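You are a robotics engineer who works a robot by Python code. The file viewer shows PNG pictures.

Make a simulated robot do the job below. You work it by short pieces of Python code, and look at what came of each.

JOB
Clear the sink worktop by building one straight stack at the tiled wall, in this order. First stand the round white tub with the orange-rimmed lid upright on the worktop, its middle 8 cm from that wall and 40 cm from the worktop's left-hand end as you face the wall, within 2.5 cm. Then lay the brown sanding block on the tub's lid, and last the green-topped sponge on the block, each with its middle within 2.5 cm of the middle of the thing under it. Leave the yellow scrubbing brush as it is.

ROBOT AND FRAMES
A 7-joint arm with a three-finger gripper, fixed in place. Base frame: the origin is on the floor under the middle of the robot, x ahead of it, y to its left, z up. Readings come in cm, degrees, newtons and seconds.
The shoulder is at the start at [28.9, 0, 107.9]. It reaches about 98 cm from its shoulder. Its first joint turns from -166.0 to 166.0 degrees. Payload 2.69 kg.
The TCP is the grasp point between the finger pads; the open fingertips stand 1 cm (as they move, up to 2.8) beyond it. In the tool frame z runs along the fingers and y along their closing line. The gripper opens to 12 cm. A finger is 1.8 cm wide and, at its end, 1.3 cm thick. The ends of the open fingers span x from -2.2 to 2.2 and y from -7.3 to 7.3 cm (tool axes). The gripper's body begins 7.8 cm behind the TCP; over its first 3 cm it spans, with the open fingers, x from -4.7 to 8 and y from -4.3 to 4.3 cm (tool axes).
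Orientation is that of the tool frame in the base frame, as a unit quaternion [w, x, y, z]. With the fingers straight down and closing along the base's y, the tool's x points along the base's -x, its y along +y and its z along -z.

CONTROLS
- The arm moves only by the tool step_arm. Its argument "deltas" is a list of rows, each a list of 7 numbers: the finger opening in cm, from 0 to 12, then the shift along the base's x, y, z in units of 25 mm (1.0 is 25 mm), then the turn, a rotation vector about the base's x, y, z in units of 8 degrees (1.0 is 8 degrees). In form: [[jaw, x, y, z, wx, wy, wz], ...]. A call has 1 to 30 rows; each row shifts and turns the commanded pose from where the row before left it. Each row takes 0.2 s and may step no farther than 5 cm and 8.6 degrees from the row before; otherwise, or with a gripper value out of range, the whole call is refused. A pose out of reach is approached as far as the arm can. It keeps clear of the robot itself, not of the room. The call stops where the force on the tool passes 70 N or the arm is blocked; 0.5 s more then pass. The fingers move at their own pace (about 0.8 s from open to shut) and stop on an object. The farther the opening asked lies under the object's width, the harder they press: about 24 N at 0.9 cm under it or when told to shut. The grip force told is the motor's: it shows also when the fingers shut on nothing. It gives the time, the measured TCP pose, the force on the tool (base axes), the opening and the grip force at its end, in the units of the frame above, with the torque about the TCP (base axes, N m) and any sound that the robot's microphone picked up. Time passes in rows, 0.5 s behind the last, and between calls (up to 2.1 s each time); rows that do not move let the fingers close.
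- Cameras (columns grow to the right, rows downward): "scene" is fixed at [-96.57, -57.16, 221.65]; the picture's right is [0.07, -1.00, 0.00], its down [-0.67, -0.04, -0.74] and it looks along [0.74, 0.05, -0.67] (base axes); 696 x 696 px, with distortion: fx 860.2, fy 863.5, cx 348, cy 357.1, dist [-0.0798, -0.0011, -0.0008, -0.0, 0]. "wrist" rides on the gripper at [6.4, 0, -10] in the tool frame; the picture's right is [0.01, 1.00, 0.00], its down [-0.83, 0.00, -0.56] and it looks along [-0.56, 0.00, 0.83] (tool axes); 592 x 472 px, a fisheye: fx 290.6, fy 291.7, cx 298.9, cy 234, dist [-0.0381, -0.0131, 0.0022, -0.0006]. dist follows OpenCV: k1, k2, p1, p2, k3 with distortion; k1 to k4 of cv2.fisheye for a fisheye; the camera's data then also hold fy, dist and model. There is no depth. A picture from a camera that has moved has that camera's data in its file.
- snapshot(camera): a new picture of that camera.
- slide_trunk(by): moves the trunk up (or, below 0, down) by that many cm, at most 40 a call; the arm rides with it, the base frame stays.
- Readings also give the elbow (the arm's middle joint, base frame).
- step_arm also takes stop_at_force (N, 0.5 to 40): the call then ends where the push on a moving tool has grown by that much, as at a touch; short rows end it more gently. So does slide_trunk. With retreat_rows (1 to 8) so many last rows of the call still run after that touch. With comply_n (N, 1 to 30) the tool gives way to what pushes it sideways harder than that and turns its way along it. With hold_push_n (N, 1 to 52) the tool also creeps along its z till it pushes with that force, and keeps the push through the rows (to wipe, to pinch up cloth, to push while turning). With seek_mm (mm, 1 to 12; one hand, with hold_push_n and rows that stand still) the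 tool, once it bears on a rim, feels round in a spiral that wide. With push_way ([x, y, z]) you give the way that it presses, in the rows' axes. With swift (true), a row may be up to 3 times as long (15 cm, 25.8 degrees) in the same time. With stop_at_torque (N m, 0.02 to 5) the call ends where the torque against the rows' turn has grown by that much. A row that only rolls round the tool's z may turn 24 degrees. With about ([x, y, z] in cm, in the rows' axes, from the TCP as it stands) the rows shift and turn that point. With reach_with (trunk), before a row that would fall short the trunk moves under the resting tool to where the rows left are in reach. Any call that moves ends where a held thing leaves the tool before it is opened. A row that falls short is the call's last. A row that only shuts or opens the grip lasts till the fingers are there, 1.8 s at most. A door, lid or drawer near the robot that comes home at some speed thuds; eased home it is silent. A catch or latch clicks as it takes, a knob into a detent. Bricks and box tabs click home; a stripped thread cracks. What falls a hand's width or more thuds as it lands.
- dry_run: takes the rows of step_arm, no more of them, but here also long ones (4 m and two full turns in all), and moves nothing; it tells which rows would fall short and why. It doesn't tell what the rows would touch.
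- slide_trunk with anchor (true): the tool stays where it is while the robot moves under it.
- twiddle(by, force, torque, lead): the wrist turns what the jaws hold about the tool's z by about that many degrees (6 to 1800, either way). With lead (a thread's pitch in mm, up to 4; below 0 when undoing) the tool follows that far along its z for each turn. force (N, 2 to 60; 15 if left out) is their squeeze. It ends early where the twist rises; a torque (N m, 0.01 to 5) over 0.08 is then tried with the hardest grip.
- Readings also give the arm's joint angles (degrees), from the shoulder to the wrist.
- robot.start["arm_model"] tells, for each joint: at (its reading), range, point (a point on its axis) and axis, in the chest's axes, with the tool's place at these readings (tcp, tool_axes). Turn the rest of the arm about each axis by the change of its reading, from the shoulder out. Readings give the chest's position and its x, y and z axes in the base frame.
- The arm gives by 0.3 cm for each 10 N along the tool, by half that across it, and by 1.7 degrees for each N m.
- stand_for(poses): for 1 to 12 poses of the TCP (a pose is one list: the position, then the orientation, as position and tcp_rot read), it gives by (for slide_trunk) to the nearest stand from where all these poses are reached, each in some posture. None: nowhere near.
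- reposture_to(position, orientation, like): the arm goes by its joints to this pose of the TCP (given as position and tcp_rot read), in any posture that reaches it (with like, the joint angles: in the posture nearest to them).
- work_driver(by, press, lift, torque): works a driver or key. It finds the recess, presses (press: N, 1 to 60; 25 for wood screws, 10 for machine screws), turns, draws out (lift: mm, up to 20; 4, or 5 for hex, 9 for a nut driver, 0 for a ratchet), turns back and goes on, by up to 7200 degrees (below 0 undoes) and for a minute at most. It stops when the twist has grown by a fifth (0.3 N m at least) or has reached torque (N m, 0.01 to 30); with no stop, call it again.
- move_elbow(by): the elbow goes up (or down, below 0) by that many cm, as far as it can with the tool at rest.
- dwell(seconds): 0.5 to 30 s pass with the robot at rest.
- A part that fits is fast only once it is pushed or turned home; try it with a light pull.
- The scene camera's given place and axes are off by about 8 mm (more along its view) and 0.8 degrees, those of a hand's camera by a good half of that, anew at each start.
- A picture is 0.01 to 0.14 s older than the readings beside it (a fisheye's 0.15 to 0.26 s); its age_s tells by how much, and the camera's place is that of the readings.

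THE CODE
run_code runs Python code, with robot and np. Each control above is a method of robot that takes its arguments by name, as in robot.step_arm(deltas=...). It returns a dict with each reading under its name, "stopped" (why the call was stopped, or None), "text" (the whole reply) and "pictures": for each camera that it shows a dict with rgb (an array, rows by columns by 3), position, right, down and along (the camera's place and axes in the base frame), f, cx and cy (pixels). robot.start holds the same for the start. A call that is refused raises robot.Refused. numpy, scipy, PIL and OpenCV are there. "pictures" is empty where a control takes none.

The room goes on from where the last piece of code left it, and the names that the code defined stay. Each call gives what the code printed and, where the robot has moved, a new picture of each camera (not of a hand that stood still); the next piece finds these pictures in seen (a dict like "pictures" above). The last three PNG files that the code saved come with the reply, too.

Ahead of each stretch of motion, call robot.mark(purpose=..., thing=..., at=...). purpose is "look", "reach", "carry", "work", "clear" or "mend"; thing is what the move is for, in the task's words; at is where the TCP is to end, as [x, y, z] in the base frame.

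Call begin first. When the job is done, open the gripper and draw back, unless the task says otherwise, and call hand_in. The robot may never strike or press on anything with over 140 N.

Request:
begin()

```text
The code runs in /workdir/runs/start0.
t: 0.0
position: [53.53, -11.48, 122.55]
tcp_rot: [-0.001, 0.0, 1.0, 0.0]
contact_force: [0.5, -0.3, 0.7]
torque: [-0.05, 0.0, 0.02]
opening: 11.98
gripper_force: 0.2
joint angles: [-4.4, -18.9, -21.0, 113.9, -6.7, 83.9, -14.9]
elbow: [19.78, -2.31, 146.11]
trunk travel left (down, up): [-37.5, 21.1]
chest position: [28.97, 0.12, 107.63]
chest axes: [[1.0, 0.0004, -0.0007], [-0.0004, 1.0, 0.0], [0.0007, 0.0, 1.0]]
at 0 s; pictures: scene, wrist
```

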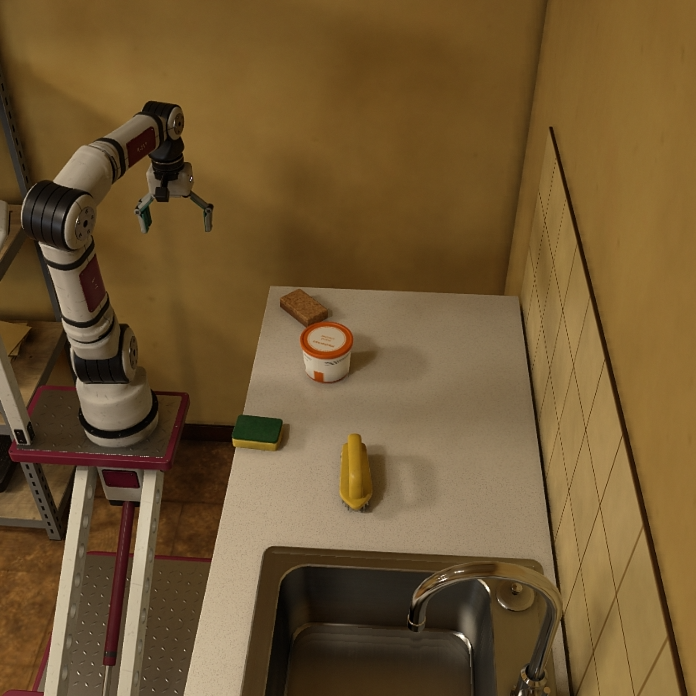

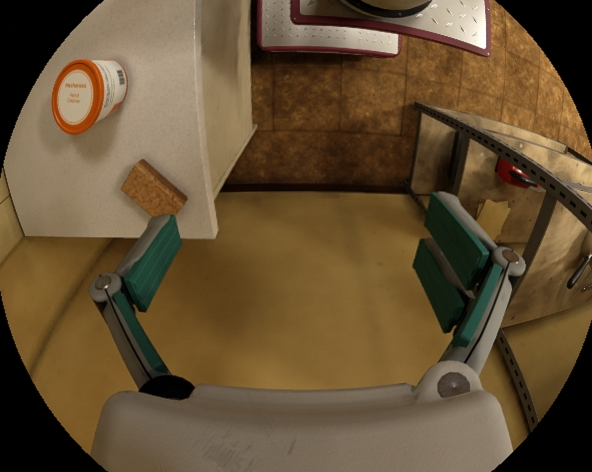

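```python
import cv2, numpy as np
from PIL import Image
s=robot.start
print(s.keys())
for k,v in s['pictures'].items():
    print(k,{a:(b if a!='rgb' else b.shape) for a,b in v.items()})
print(s['arm_model'])
def save(name,rgb,box=None,z=1):
    im=Image.fromarray(rgb)
    if box: im=im.crop(box)
    im=im.resize((int(im.width*z),int(im.height*z)),Image.BICUBIC); im.save(name)
S0=s['pictures']['scene'];W0=s['pictures']['wrist']
save('a.png',S0['rgb'],(220,270,400,460),5)
save('b.png',W0['rgb'],(0,0,260,260),4)
save('c.png',S0['rgb'],None,2)
```

```text
dict_keys(['stopped', 'text', 't', 'position', 'tcp_rot', 'contact_force', 'torque', 'opening', 'gripper_force', 'joint angles', 'elbow', 'trunk travel left (down, up)', 'chest position', 'chest axes', 'pictures', 'arm_model'])
scene {'position': array([-96.57, -57.16, 221.65]), 'right': array([ 0.0655, -0.9979,  0.    ]), 'down': array([-0.6688, -0.0439, -0.7422]), 'along': array([ 0.7406,  0.0486, -0.6702]), 'f': 860.2, 'cx': 348.0, 'cy': 357.1, 'fy': 863.5, 'dist': array([-0.0798, -0.0011, -0.0008, -0.    ,  0.    ]), 'model': 'radial', 'age_s': 0.041, 'rgb': (696, 696, 3)}
wrist {'position': array([ 47.25, -11.52, 132.45]), 'right': array([-6.9e-03,  1.0e+00,  2.0e-04]), 'down': array([0.8315, 0.0056, 0.5555]), 'along': array([ 0.5555,  0.004 , -0.8316]), 'f': 290.6, 'cx': 298.9, 'cy': 234.0, 'fy': 291.7, 'dist': array([-0.0381, -0.0131,  0.0022, -0.0006]), 'model': 'fisheye', 'age_s': 0.215, 'rgb': (472, 592, 3)}
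{'at': [-4.36, -18.93, -20.99, 113.87, -6.72, 83.93, -14.88], 'range': [[-164.0, 164.0], [-84.0, 118.0], [-147.0, 147.0], [2.0, 147.0], [-164.0, 164.0], [-115.0, 115.0], [-172.0, 172.0]], 'point': [[-0.06, 0.0, -15.64], [-0.07, 0.0, 0.14], [-3.89, -0.29, 11.27], [-9.29, -2.09, 38.4], [1.68, -5.47, 41.04], [24.41, -11.5, 38.55], [24.42, -11.5, 31.55]], 'axis': [[0.0007, 0.0, -1.0], [-0.0761, 0.9971, 0.0], [-0.3242, -0.0247, 0.9457], [0.2667, 0.9567, 0.1164], [0.9612, -0.2552, -0.1051], [0.2566, 0.9665, 0.0001], [0.0006, 0.0, -1.0]], 'slides': [False, False, False, False, False, False, False], 'tcp': [24.43, -11.5, 15.01], 'tool_axes': [[-1.0, -0.0002, -0.0006], [-0.0002, 1.0, 0.0], [0.0006, 0.0, -1.0]]}
at 0 s; pictures: a.png, b.png, c.png
```

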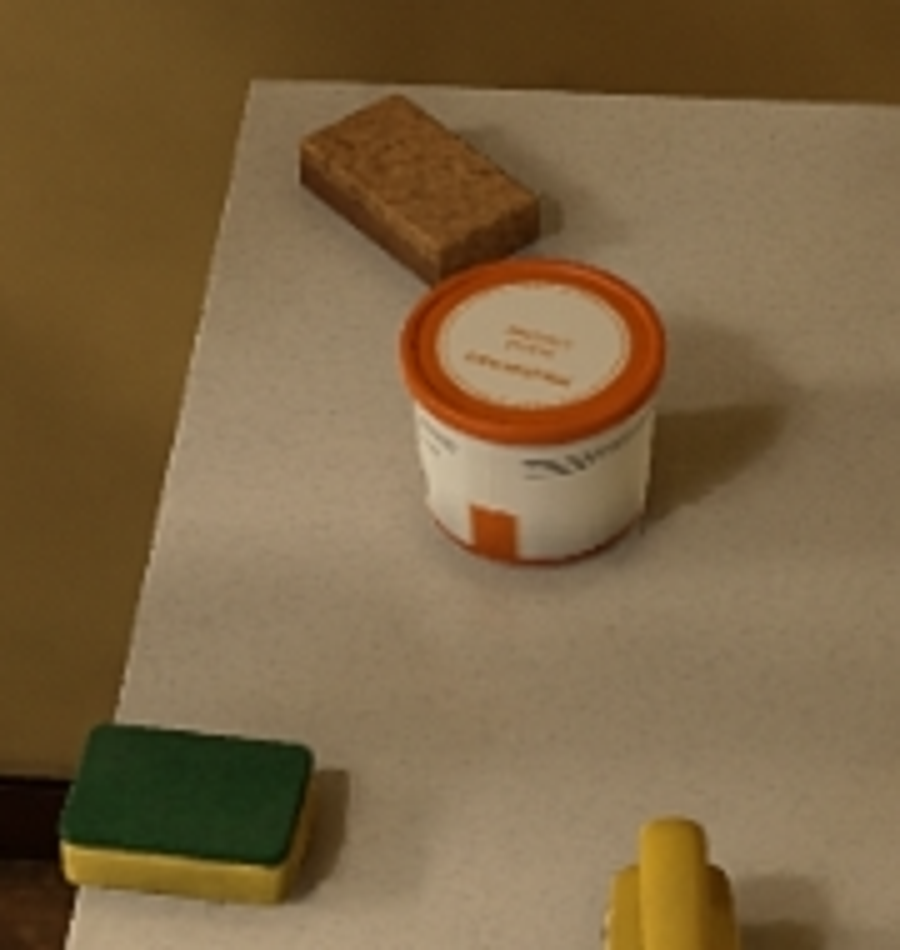

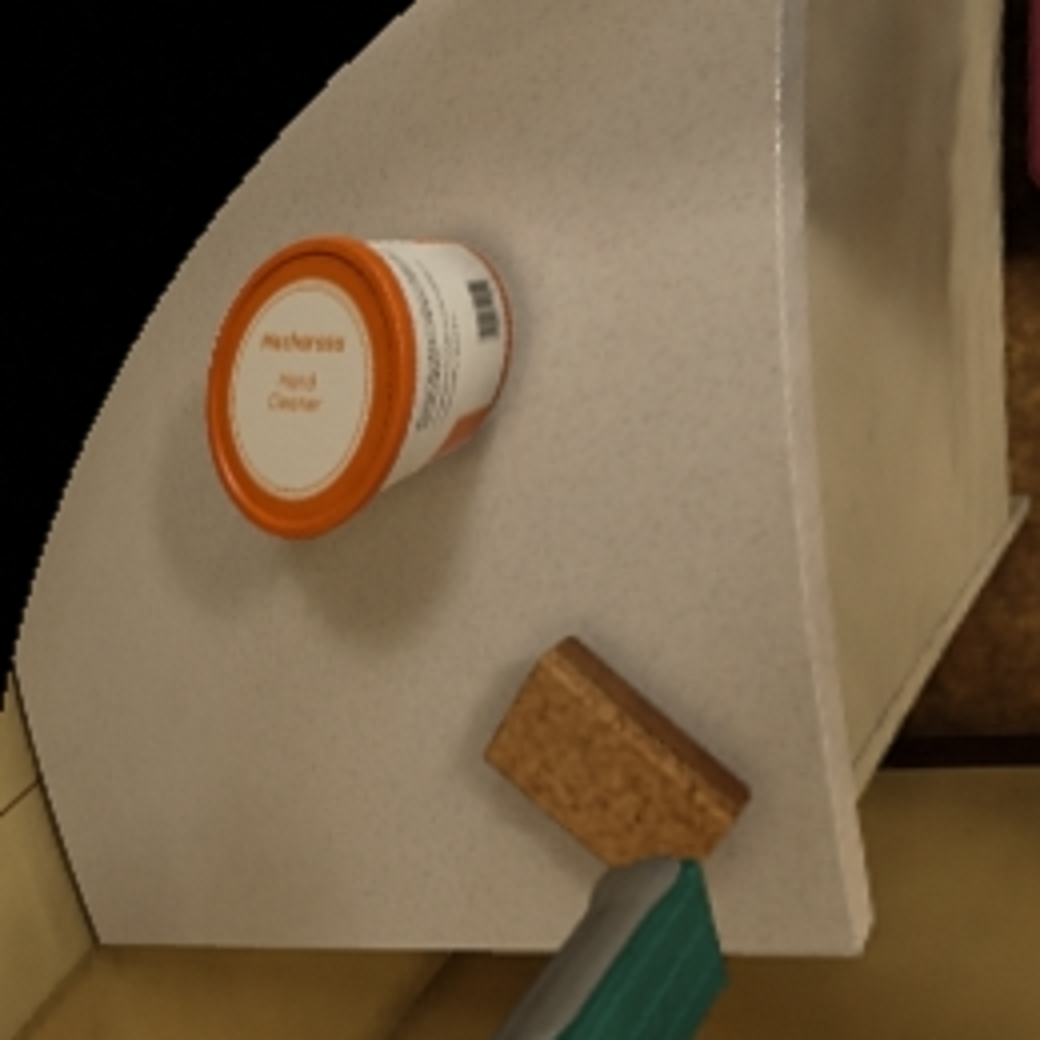

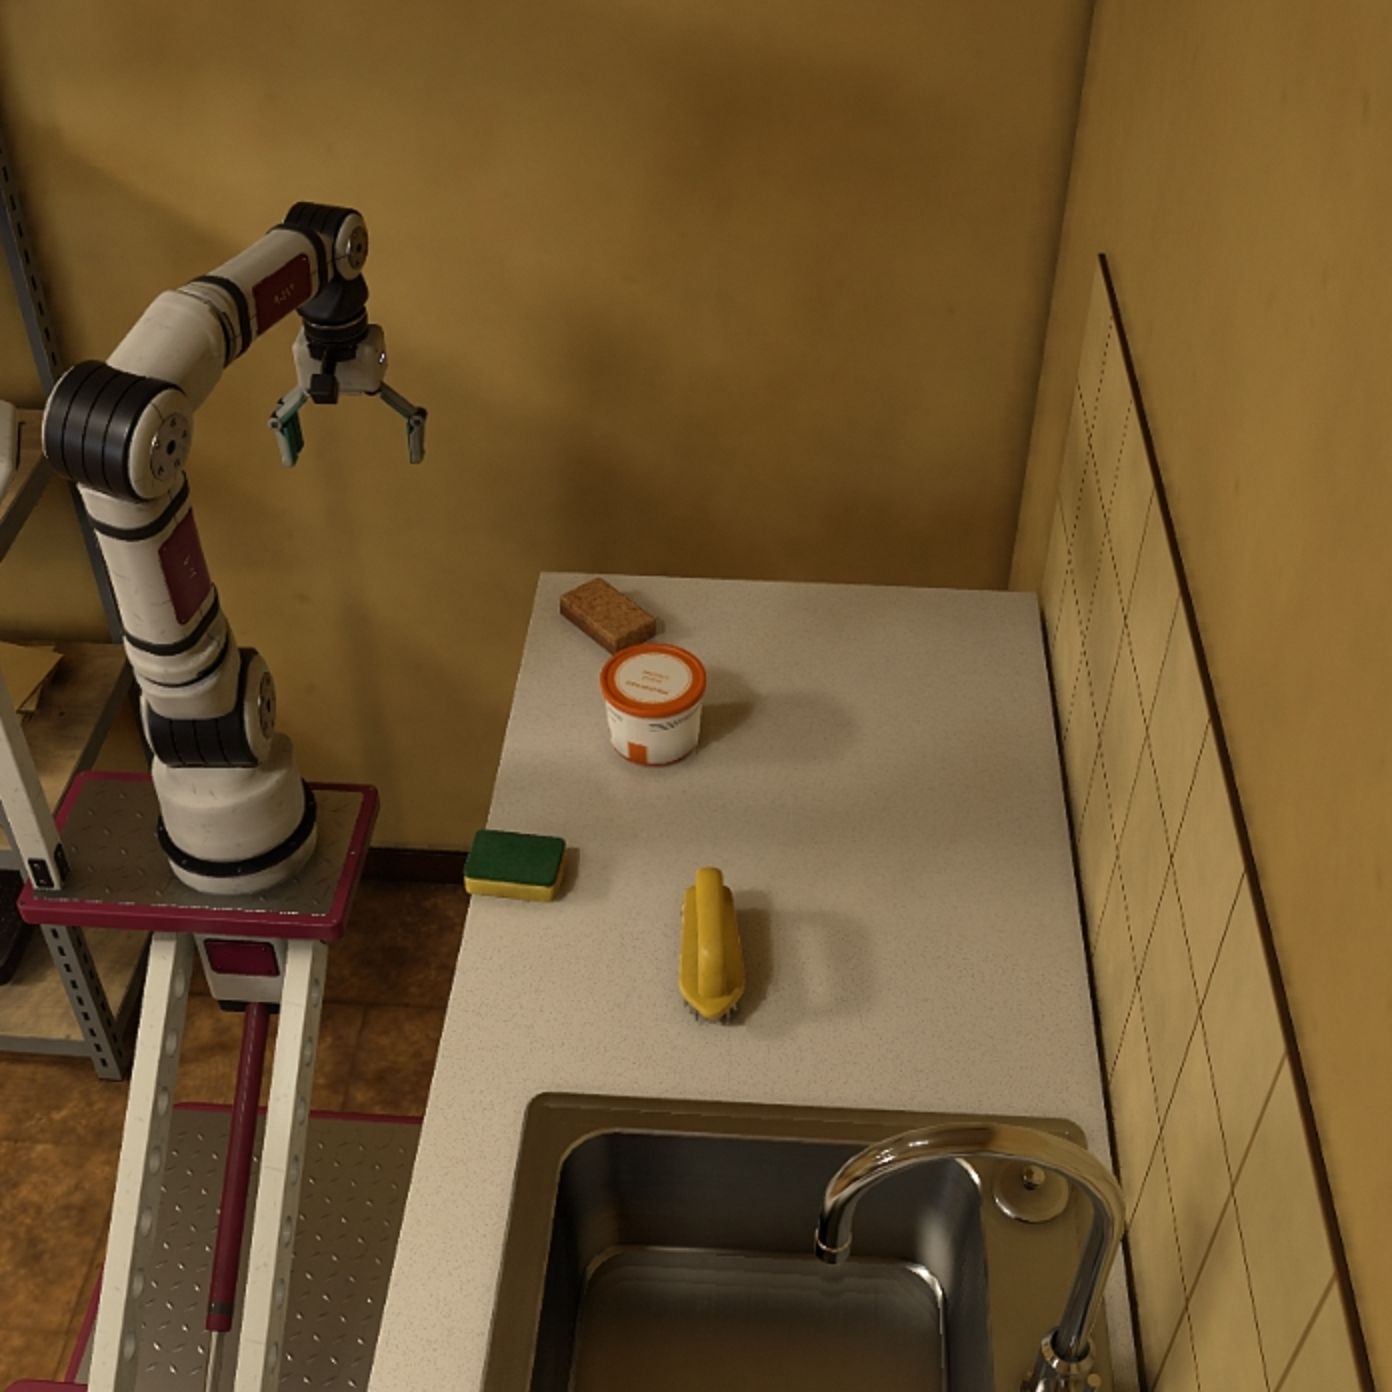

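```python
from scipy.spatial.transform import Rotation as Rot
from scipy.optimize import least_squares
np.set_printoptions(precision=2,suppress=True)
def KM(c): return np.array([[c['f'],0,c['cx']],[0,c['fy'],c['cy']],[0,0,1.]])
def RM(c): return np.array([c['right'],c['down'],c['along']]).T
def ray(c,uv):
    p=np.array(uv,float).reshape(-1,1,2)
    if c['model']=='fisheye': n=cv2.fisheye.undistortPoints(p,KM(c),np.array(c['dist'],float))
    else: n=cv2.undistortPoints(p,KM(c),np.array(c['dist'],float))
    n=n.reshape(2); d=RM(c)@np.array([n[0],n[1],1]); return d/np.linalg.norm(d)
def proj(c,P):
    P=np.atleast_2d(np.array(P,float)); q=(P-c['position'])@np.linalg.inv(RM(c)).T
    if c['model']=='fisheye':
        r=np.hypot(q[:,0],q[:,1]); th=np.arctan2(r,q[:,2]); k=c['dist']
        td=th*(1+k[0]*th**2+k[1]*th**4+k[2]*th**6+k[3]*th**8)
        return np.c_[c['f']*td*q[:,0]/r+c['cx'],c['fy']*td*q[:,1]/r+c['cy']]
    return cv2.projectPoints(q.reshape(-1,1,3),np.zeros(3),np.zeros(3),KM(c),np.array(c['dist'],float))[0].reshape(-1,2)
def onz(c,uv,z):
    d=ray(c,uv); return c['position']+d*(z-c['position'][2])/d[2]
def tri(obs):
    A=np.zeros((3,3));b=np.zeros(3)
    for c,uv in obs:
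        d=ray(c,uv);M=np.eye(3)-np.outer(d,d);A+=M;b+=M@c['position']
    P=np.linalg.solve(A,b)
    return P,[np.linalg.norm(np.cross(P-c['position'],ray(c,uv))).round(2) for c,uv in obs]
sa=lambda u,v:(220+(u+.5)/5-.5,270+(v+.5)/5-.5)
wb=lambda u,v:((u+.5)/4-.5,(v+.5)/4-.5)
pairs={'front corner':(sa(251,80),wb(862,955)),'back corner':((518,295.7),wb(99,943)),
'block near top':(sa(440,248),wb(552,647)),'block near bot':(sa(438,285),wb(574,635)),
'block right top':(sa(540,197),wb(485,757)),'block left top':(sa(301,143),wb(737,818)),
'lid':(sa(533,343),wb(299,388))}
for k,(a,b) in pairs.items(): print(k,*tri([(S0,a),(W0,b)]))
print(proj(S0,[[53.53,-11.48-6.6,121.55],[53.53,-11.48+6.6,121.55],[53.53,-11.48,122.55]]))
save('a.png',S0['rgb'],(110,90,240,250),6)
save('b.png',S0['rgb'],(470,250,600,450),5)
```

```text
front corner [ 76.52 -26.35  89.11] [np.float64(0.79), np.float64(0.79)]
back corner [ 75.71 -88.68  89.96] [np.float64(0.83), np.float64(0.83)]
block near top [ 59.94 -37.54  91.91] [np.float64(0.38), np.float64(0.38)]
block near bot [ 60.08 -37.5   89.7 ] [np.float64(0.58), np.float64(0.58)]
block right top [ 64.27 -42.07  92.14] [np.float64(0.7), np.float64(0.7)]
block left top [ 68.   -30.06  91.78] [np.float64(0.65), np.float64(0.65)]
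lid [ 45.94 -43.39  98.58] [np.float64(0.57), np.float64(0.57)]
[[209.26 224.3 ]
 [147.79 222.32]
 [177.8  219.26]]
at 0 s; pictures: a.png, b.png
```

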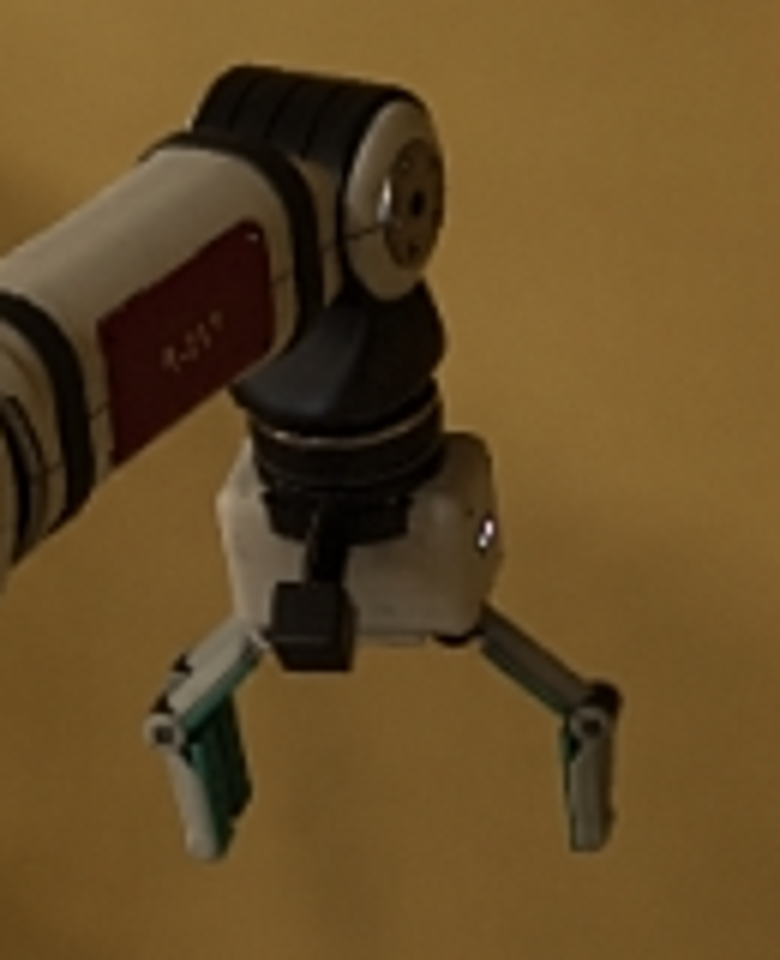

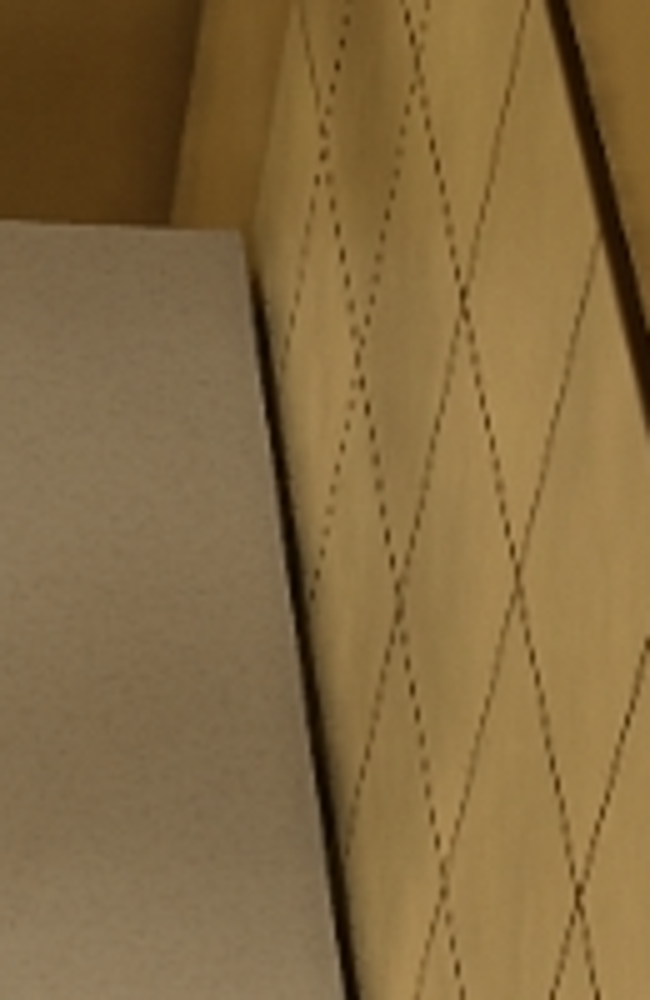

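```python
zt=89.6
for n,uv in dict(l=sa(401,350),r=sa(665,345),f=sa(535,257),n=sa(533,432),nlow=sa(533,445)).items(): print('lid',n,onz(S0,uv,98.4))
for uv in [(207,400),(330,236),(300,538),(402,350),(250,280),(235,495),(365,490)]: print('lid w',onz(W0,wb(*uv),98.4))
for uv in [(428,515),(535,566),(645,515)]: print('bot',onz(S0,sa(*uv),zt))
for uv in [(470,245),(511,320),(490,415)]: print('bot w',onz(W0,wb(*uv),zt))
for uv in [(95,722),(315,745),(285,868),(57,840)]: print('sponge top',onz(S0,sa(*uv),zt+3))
for uv in [(281,904),(65,882)]: print('sponge bot',onz(S0,sa(*uv),zt))
for uv in [(270,286),(243,414),(211,560),(184.5,694)]: print('front',onz(S0,uv,zt))
for uv in [(518.3,295.7),(538,449),(552,560),(568,690)]: print('back',onz(S0,uv,zt))
for uv in [(354,434),(355,510)]: print('brush',onz(S0,uv,zt+4))
```

```text
lid l [ 44.61 -37.33  98.4 ]
lid r [ 45.7  -48.83  98.4 ]
lid f [ 51.32 -42.65  98.4 ]
lid n [ 39.67 -43.54  98.4 ]
lid nlow [ 38.85 -43.61  98.4 ]
lid w [ 45.06 -50.27  98.4 ]
lid w [ 40.73 -41.97  98.4 ]
lid w [ 52.15 -45.36  98.4 ]
lid w [ 46.25 -38.55  98.4 ]
lid w [ 40.9  -46.82  98.4 ]
lid w [ 49.53 -49.1   98.4 ]
lid w [ 51.02 -41.25  98.4 ]
bot [ 43.56 -38.33  89.6 ]
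bot [ 40.59 -43.4   89.6 ]
bot [ 44.2  -48.06  89.6 ]
bot w [ 42.2  -41.23  89.6 ]
bot w [ 46.15 -39.26  89.6 ]
bot w [ 50.09 -40.84  89.6 ]
sponge top [ 26.9  -26.15  92.6 ]
sponge top [ 26.2  -35.49  92.6 ]
sponge top [ 19.31 -35.11  92.6 ]
sponge top [ 20.19 -25.66  92.6 ]
sponge bot [ 20.03 -34.68  89.6 ]
sponge bot [ 20.62 -25.64  89.6 ]
front [ 74.67 -26.2   89.6 ]
front [ 29.83 -26.37  89.6 ]
front [ -7.3  -26.21  89.6 ]
front [-33.25 -26.5   89.6 ]
back [ 74.85 -88.5   89.6 ]
back [ 23.84 -88.45  89.6 ]
back [ -3.33 -88.48  89.6 ]
back [-28.63 -88.55  89.6 ]
brush [ 21.93 -50.6   93.6 ]
brush [  2.8  -51.95  93.6 ]
at 0 s; pictures: none, as the robot has not moved
```

```python
def ori(h,t):
    h,t=np.radians([h,t]); z=np.array([np.sin(t)*np.cos(h),np.sin(t)*np.sin(h),-np.cos(t)]); x=np.array([np.cos(t)*np.cos(h),np.cos(t)*np.sin(h),np.sin(t)])
    return Rot.from_matrix(np.c_[x,np.cross(z,x),z])
def q2R(q): return Rot.from_quat([q[1],q[2],q[3],q[0]])
def R2q(R): q=R.as_quat(); return [q[3],q[0],q[1],q[2]]
last=robot.start
def pose(r=None):
    r=r or last; return np.array(r['position'],float),q2R(r['tcp_rot'])
def longrows(wps,jaw=12):
    p,R=pose(); rows=[]
    for P,Q in wps:
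        P=np.array(P,float); rows.append([jaw,*((P-p)/2.5),*(np.degrees((Q*R.inv()).as_rotvec())/8)]); p,R=P,Q
    return [[float(x) for x in r] for r in rows]
# finger pads in tool frame
p0,R0=pose()
def intool(c,uv,x,p,R):
    d=R.inv().apply(ray(c,uv)); o=R.inv().apply(c['position']-p); return o+d*(x-o[0])/d[0]
print('cam in tool',R0.inv().apply(W0['position']-p0))
for uv,x in [((174,216),.9),((181,238),-.9),((127,277),.9),((145,310),-.9),((433,194),2.2),((426,224),.4),((421,239),-.4),((413,264),-2.2),((472,289),.4),((447,331),-2.2)]: print(uv,intool(W0,uv,x,p0,R0))
print('end wall',onz(W0,(300,184),0),onz(S0,(205,442),0))
for h in (240,250,260):
    a=ori(h,68).apply([0,0,1]); G=np.array([46,-44,94.3])
    w=[(G-12*a+[0,0,2],ori(h,68)),(G,ori(h,68)),(G+[0,0,4],ori(h,68)),([36,-80.5,98],ori(h,68)),([36,-80.5,94.3],ori(h,68)),(np.array([36,-80.5,94.3])-11*a,ori(h,68)),
       ([60,-42,104],ori(225,40)),([66,-36,93],ori(223,35)),([62,-42,106],ori(228,35)),([36,-80.5,106],ori(h,35)),([36,-80.5,102],ori(h,35)),([38,-72,110],ori(h,35)),
       ([27,-32,101],ori(176,35)),([24,-30.5,93],ori(176,35)),([27,-38,106],ori(186,35)),([36,-80.5,108],ori(h,35)),([36,-80.5,105],ori(h,35))]
    print(h,robot.dry_run(deltas=longrows(w))['text'])
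save('a.png',W0['rgb'],(60,170,560,420),3)
```

```text
cam in tool [ 6.3  -0.04 -9.89]
(174, 216) [ 0.9  -4.95 -0.61]
(181, 238) [-0.9  -5.43  0.46]
(127, 277) [ 0.9  -5.3  -4.26]
(145, 310) [-0.9  -5.43 -4.01]
(433, 194) [ 2.2   4.83 -1.14]
(426, 224) [ 0.4   5.33 -0.29]
(421, 239) [-0.4   5.31 -0.24]
(413, 264) [-2.2   5.54  0.24]
(472, 289) [ 0.4   5.63 -4.24]
(447, 331) [-2.2   5.8  -3.93]
end wall [105.97 -10.54   0.  ] [101.31   5.65   0.  ]
240 every row is in reach
250 every row is in reach
260 would fall short: row 1, 2 (row 1: joint 4 at its end (1 is at the shoulder); short by 4.2 cm and 13.0 degrees; another posture of the arm reaches the last pose; with reach_with the robot looks for a place from which the rows are in reach)
at 0 s; pictures: scene, wrist, a.png
```

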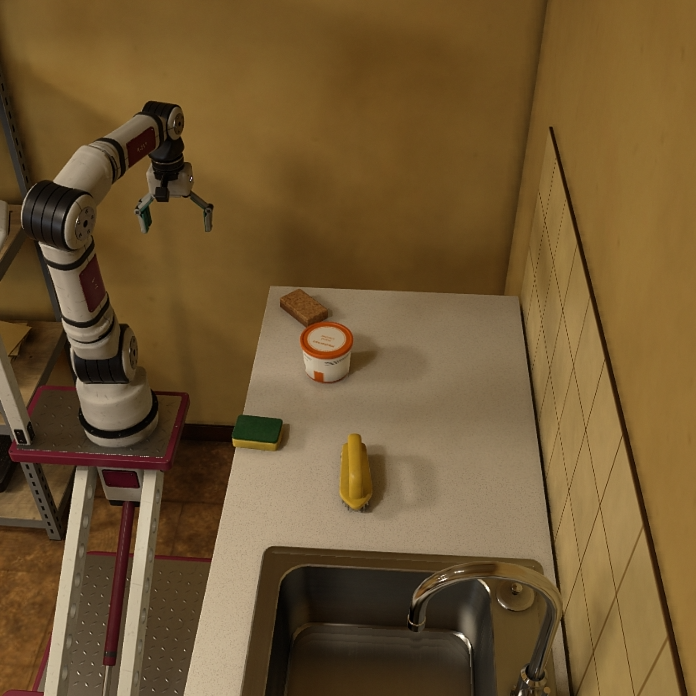

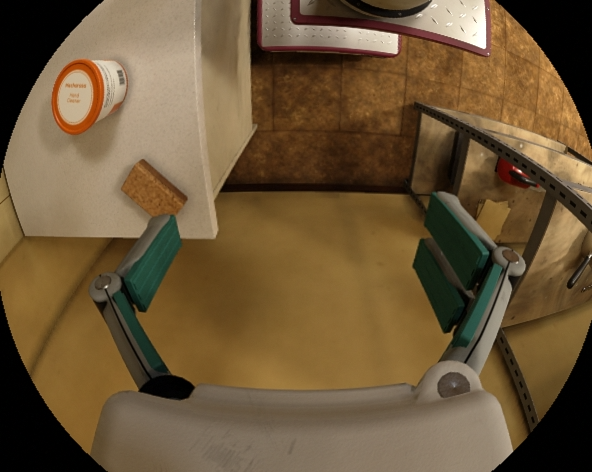

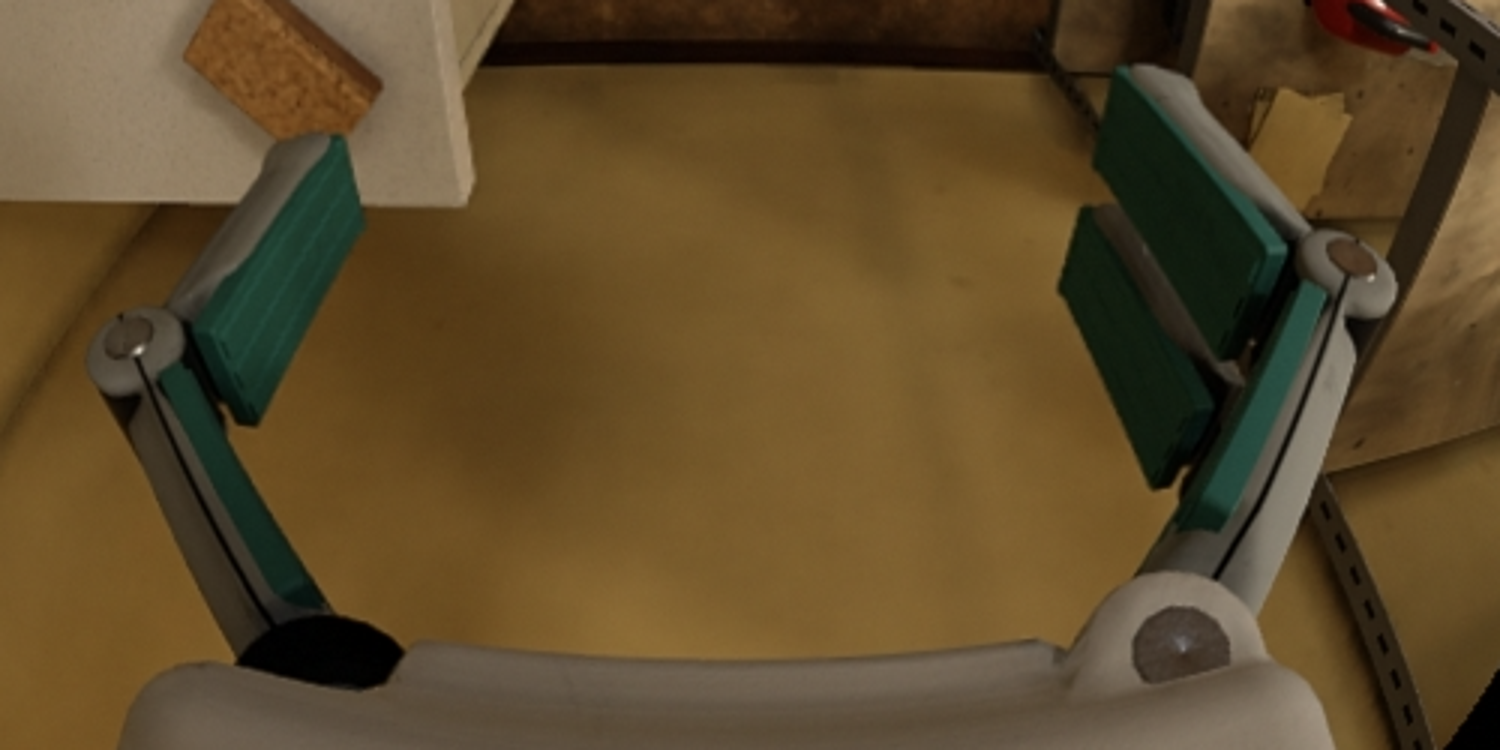

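```python
from scipy.spatial.transform import Slerp
from scipy.ndimage import gaussian_filter1d
def path(wps,jaw,v=3.0,w=6.5,blend=0.8,jaw0=None,start=None):
    """rows through waypoints with rounded corners and eased ends; v cm per row, w deg per row"""
    p,R=start or pose(); Ps=[p]+[np.array(a,float) for a,_ in wps]; Rs=[R]+[b for _,b in wps]
    T=[0]
    for i in range(1,len(Ps)): T.append(T[-1]+max(np.linalg.norm(Ps[i]-Ps[i-1])/v,np.degrees((Rs[i]*Rs[i-1].inv()).magnitude())/w,1e-3))
    L=T[-1]; tt=np.linspace(0,L,801); P=np.c_[tuple(np.interp(tt,T,np.array(Ps)[:,k]) for k in range(3))]
    if len(Ps)>2 and blend:
        E=np.r_[2*P[0]-P[:0:-1],P,2*P[-1]-P[-2::-1]]; P=gaussian_filter1d(E,blend/L*800,axis=0)[800:1601]
    n=int(np.ceil(L+2)); sp=np.ones(n)
    for i,f in enumerate((.33,.7)): sp[i]=min(sp[i],f); sp[-1-i]=min(sp[-1-i],f)
    u=np.clip(np.r_[0,np.cumsum(sp)]/sp.sum()*L,0,L); sl=Slerp(T,Rot.concatenate(Rs))(u)
    Q=np.c_[tuple(np.interp(u,tt,P[:,k]) for k in range(3))]; rows=[]
    for i in range(1,n+1):
        j=jaw if jaw0 is None else jaw0+(jaw-jaw0)*i/n
        rows.append([float(x) for x in (j,*((Q[i]-Q[i-1])/2.5),*(np.degrees((sl[i]*sl[i-1].inv()).as_rotvec())/8))])
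    return rows
log=[]
def go(rows,**k):
    global last
    last=robot.step_arm(deltas=rows,**k); log.append(last); print(last['text']); return last
def iny(c,uv,y,p,R):
    d=R.inv().apply(ray(c,uv)); o=R.inv().apply(c['position']-p); return o+d*(y-o[1])/d[1]
for uv,y in [((174,216),-6),((181,242),-6),((127,277),-6),((145,310),-6),((433,194),6),((424,224),6),((420,239),6),((413,264),6),((469,289),6),((445,331),6)]: print(uv,iny(W0,uv,y,p0,R0))
RT=ori(242,68); a=RT.apply([0,0,1]); G=np.array([46,-44,94.3]); pre=G-12*a+[0,0,1]
rows=path([(pre,RT)],12); d=robot.dry_run(deltas=rows)['text']; print(len(rows),d)
if d.startswith('every'):
    robot.mark(purpose='reach',thing='round white tub with the orange-rimmed lid',at=G.tolist())
    go(rows)
```

```text
(174, 216) [-0.25 -6.    1.37]
(181, 242) [-1.82 -6.    1.43]
(127, 277) [ 0.19 -6.   -3.52]
(145, 310) [-1.67 -6.   -3.39]
(433, 194) [1.22 6.   0.95]
(424, 224) [-0.47  6.    1.11]
(420, 239) [-1.34  6.    1.11]
(413, 264) [-2.91  6.    1.08]
(469, 289) [-0.12  6.   -3.72]
(445, 331) [-2.62  6.   -3.62]
16 every row is in reach
t: 4.2
position: [51.02, -34.2, 100.03]
tcp_rot: [-0.478, -0.429, 0.711, -0.288]
contact_force: [-0.3, 0.4, 0.3]
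torque: [0.01, 0.0, 0.0]
opening: 11.98
gripper_force: 0.0
joint angles: [-1.1, 30.7, -29.9, 135.1, -74.4, 56.0, -22.3]
elbow: [51.82, -1.43, 139.9]
joints allow a turn about the tool's z of: [330.0, -150.0]
trunk travel left (down, up): [-37.5, 21.1]
chest position: [28.99, 0.1, 107.62]
chest axes: [[1.0, 0.0, -0.0009], [0.0, 1.0, 0.0001], [0.0009, -0.0001, 1.0]]
at 4 s; pictures: scene, wrist
```

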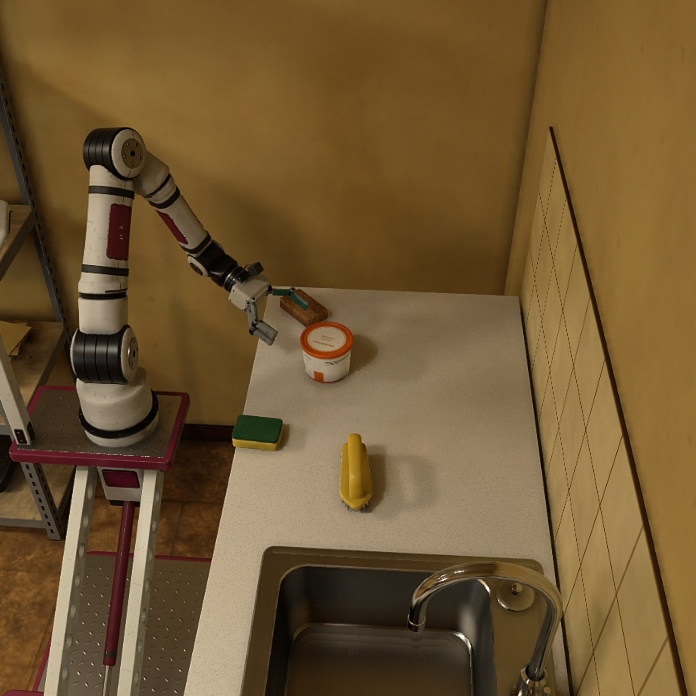

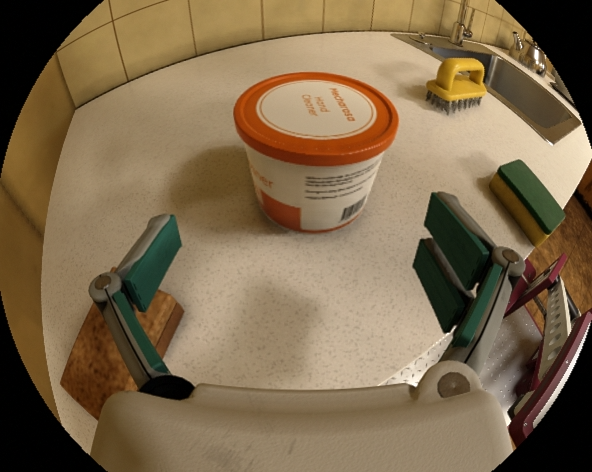

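```python
S1,W1=seen['scene'],seen['wrist']; p1,R1=pose()
print(R1.inv().apply(W1['position']-p1),R1.inv().apply(W1['along']),R0.inv().apply(W0['along']))
save('a.png',W1['rgb'],(220,55,420,245),5)
save('b.png',W1['rgb'],(392,20,592,270),5)
save('c.png',S1['rgb'],(210,250,370,400),6)
```

```text
[ 6.24 -0.19 -9.83] [-0.56  0.    0.83] [-0.56  0.    0.83]
at 4 s; pictures: a.png, b.png, c.png
```

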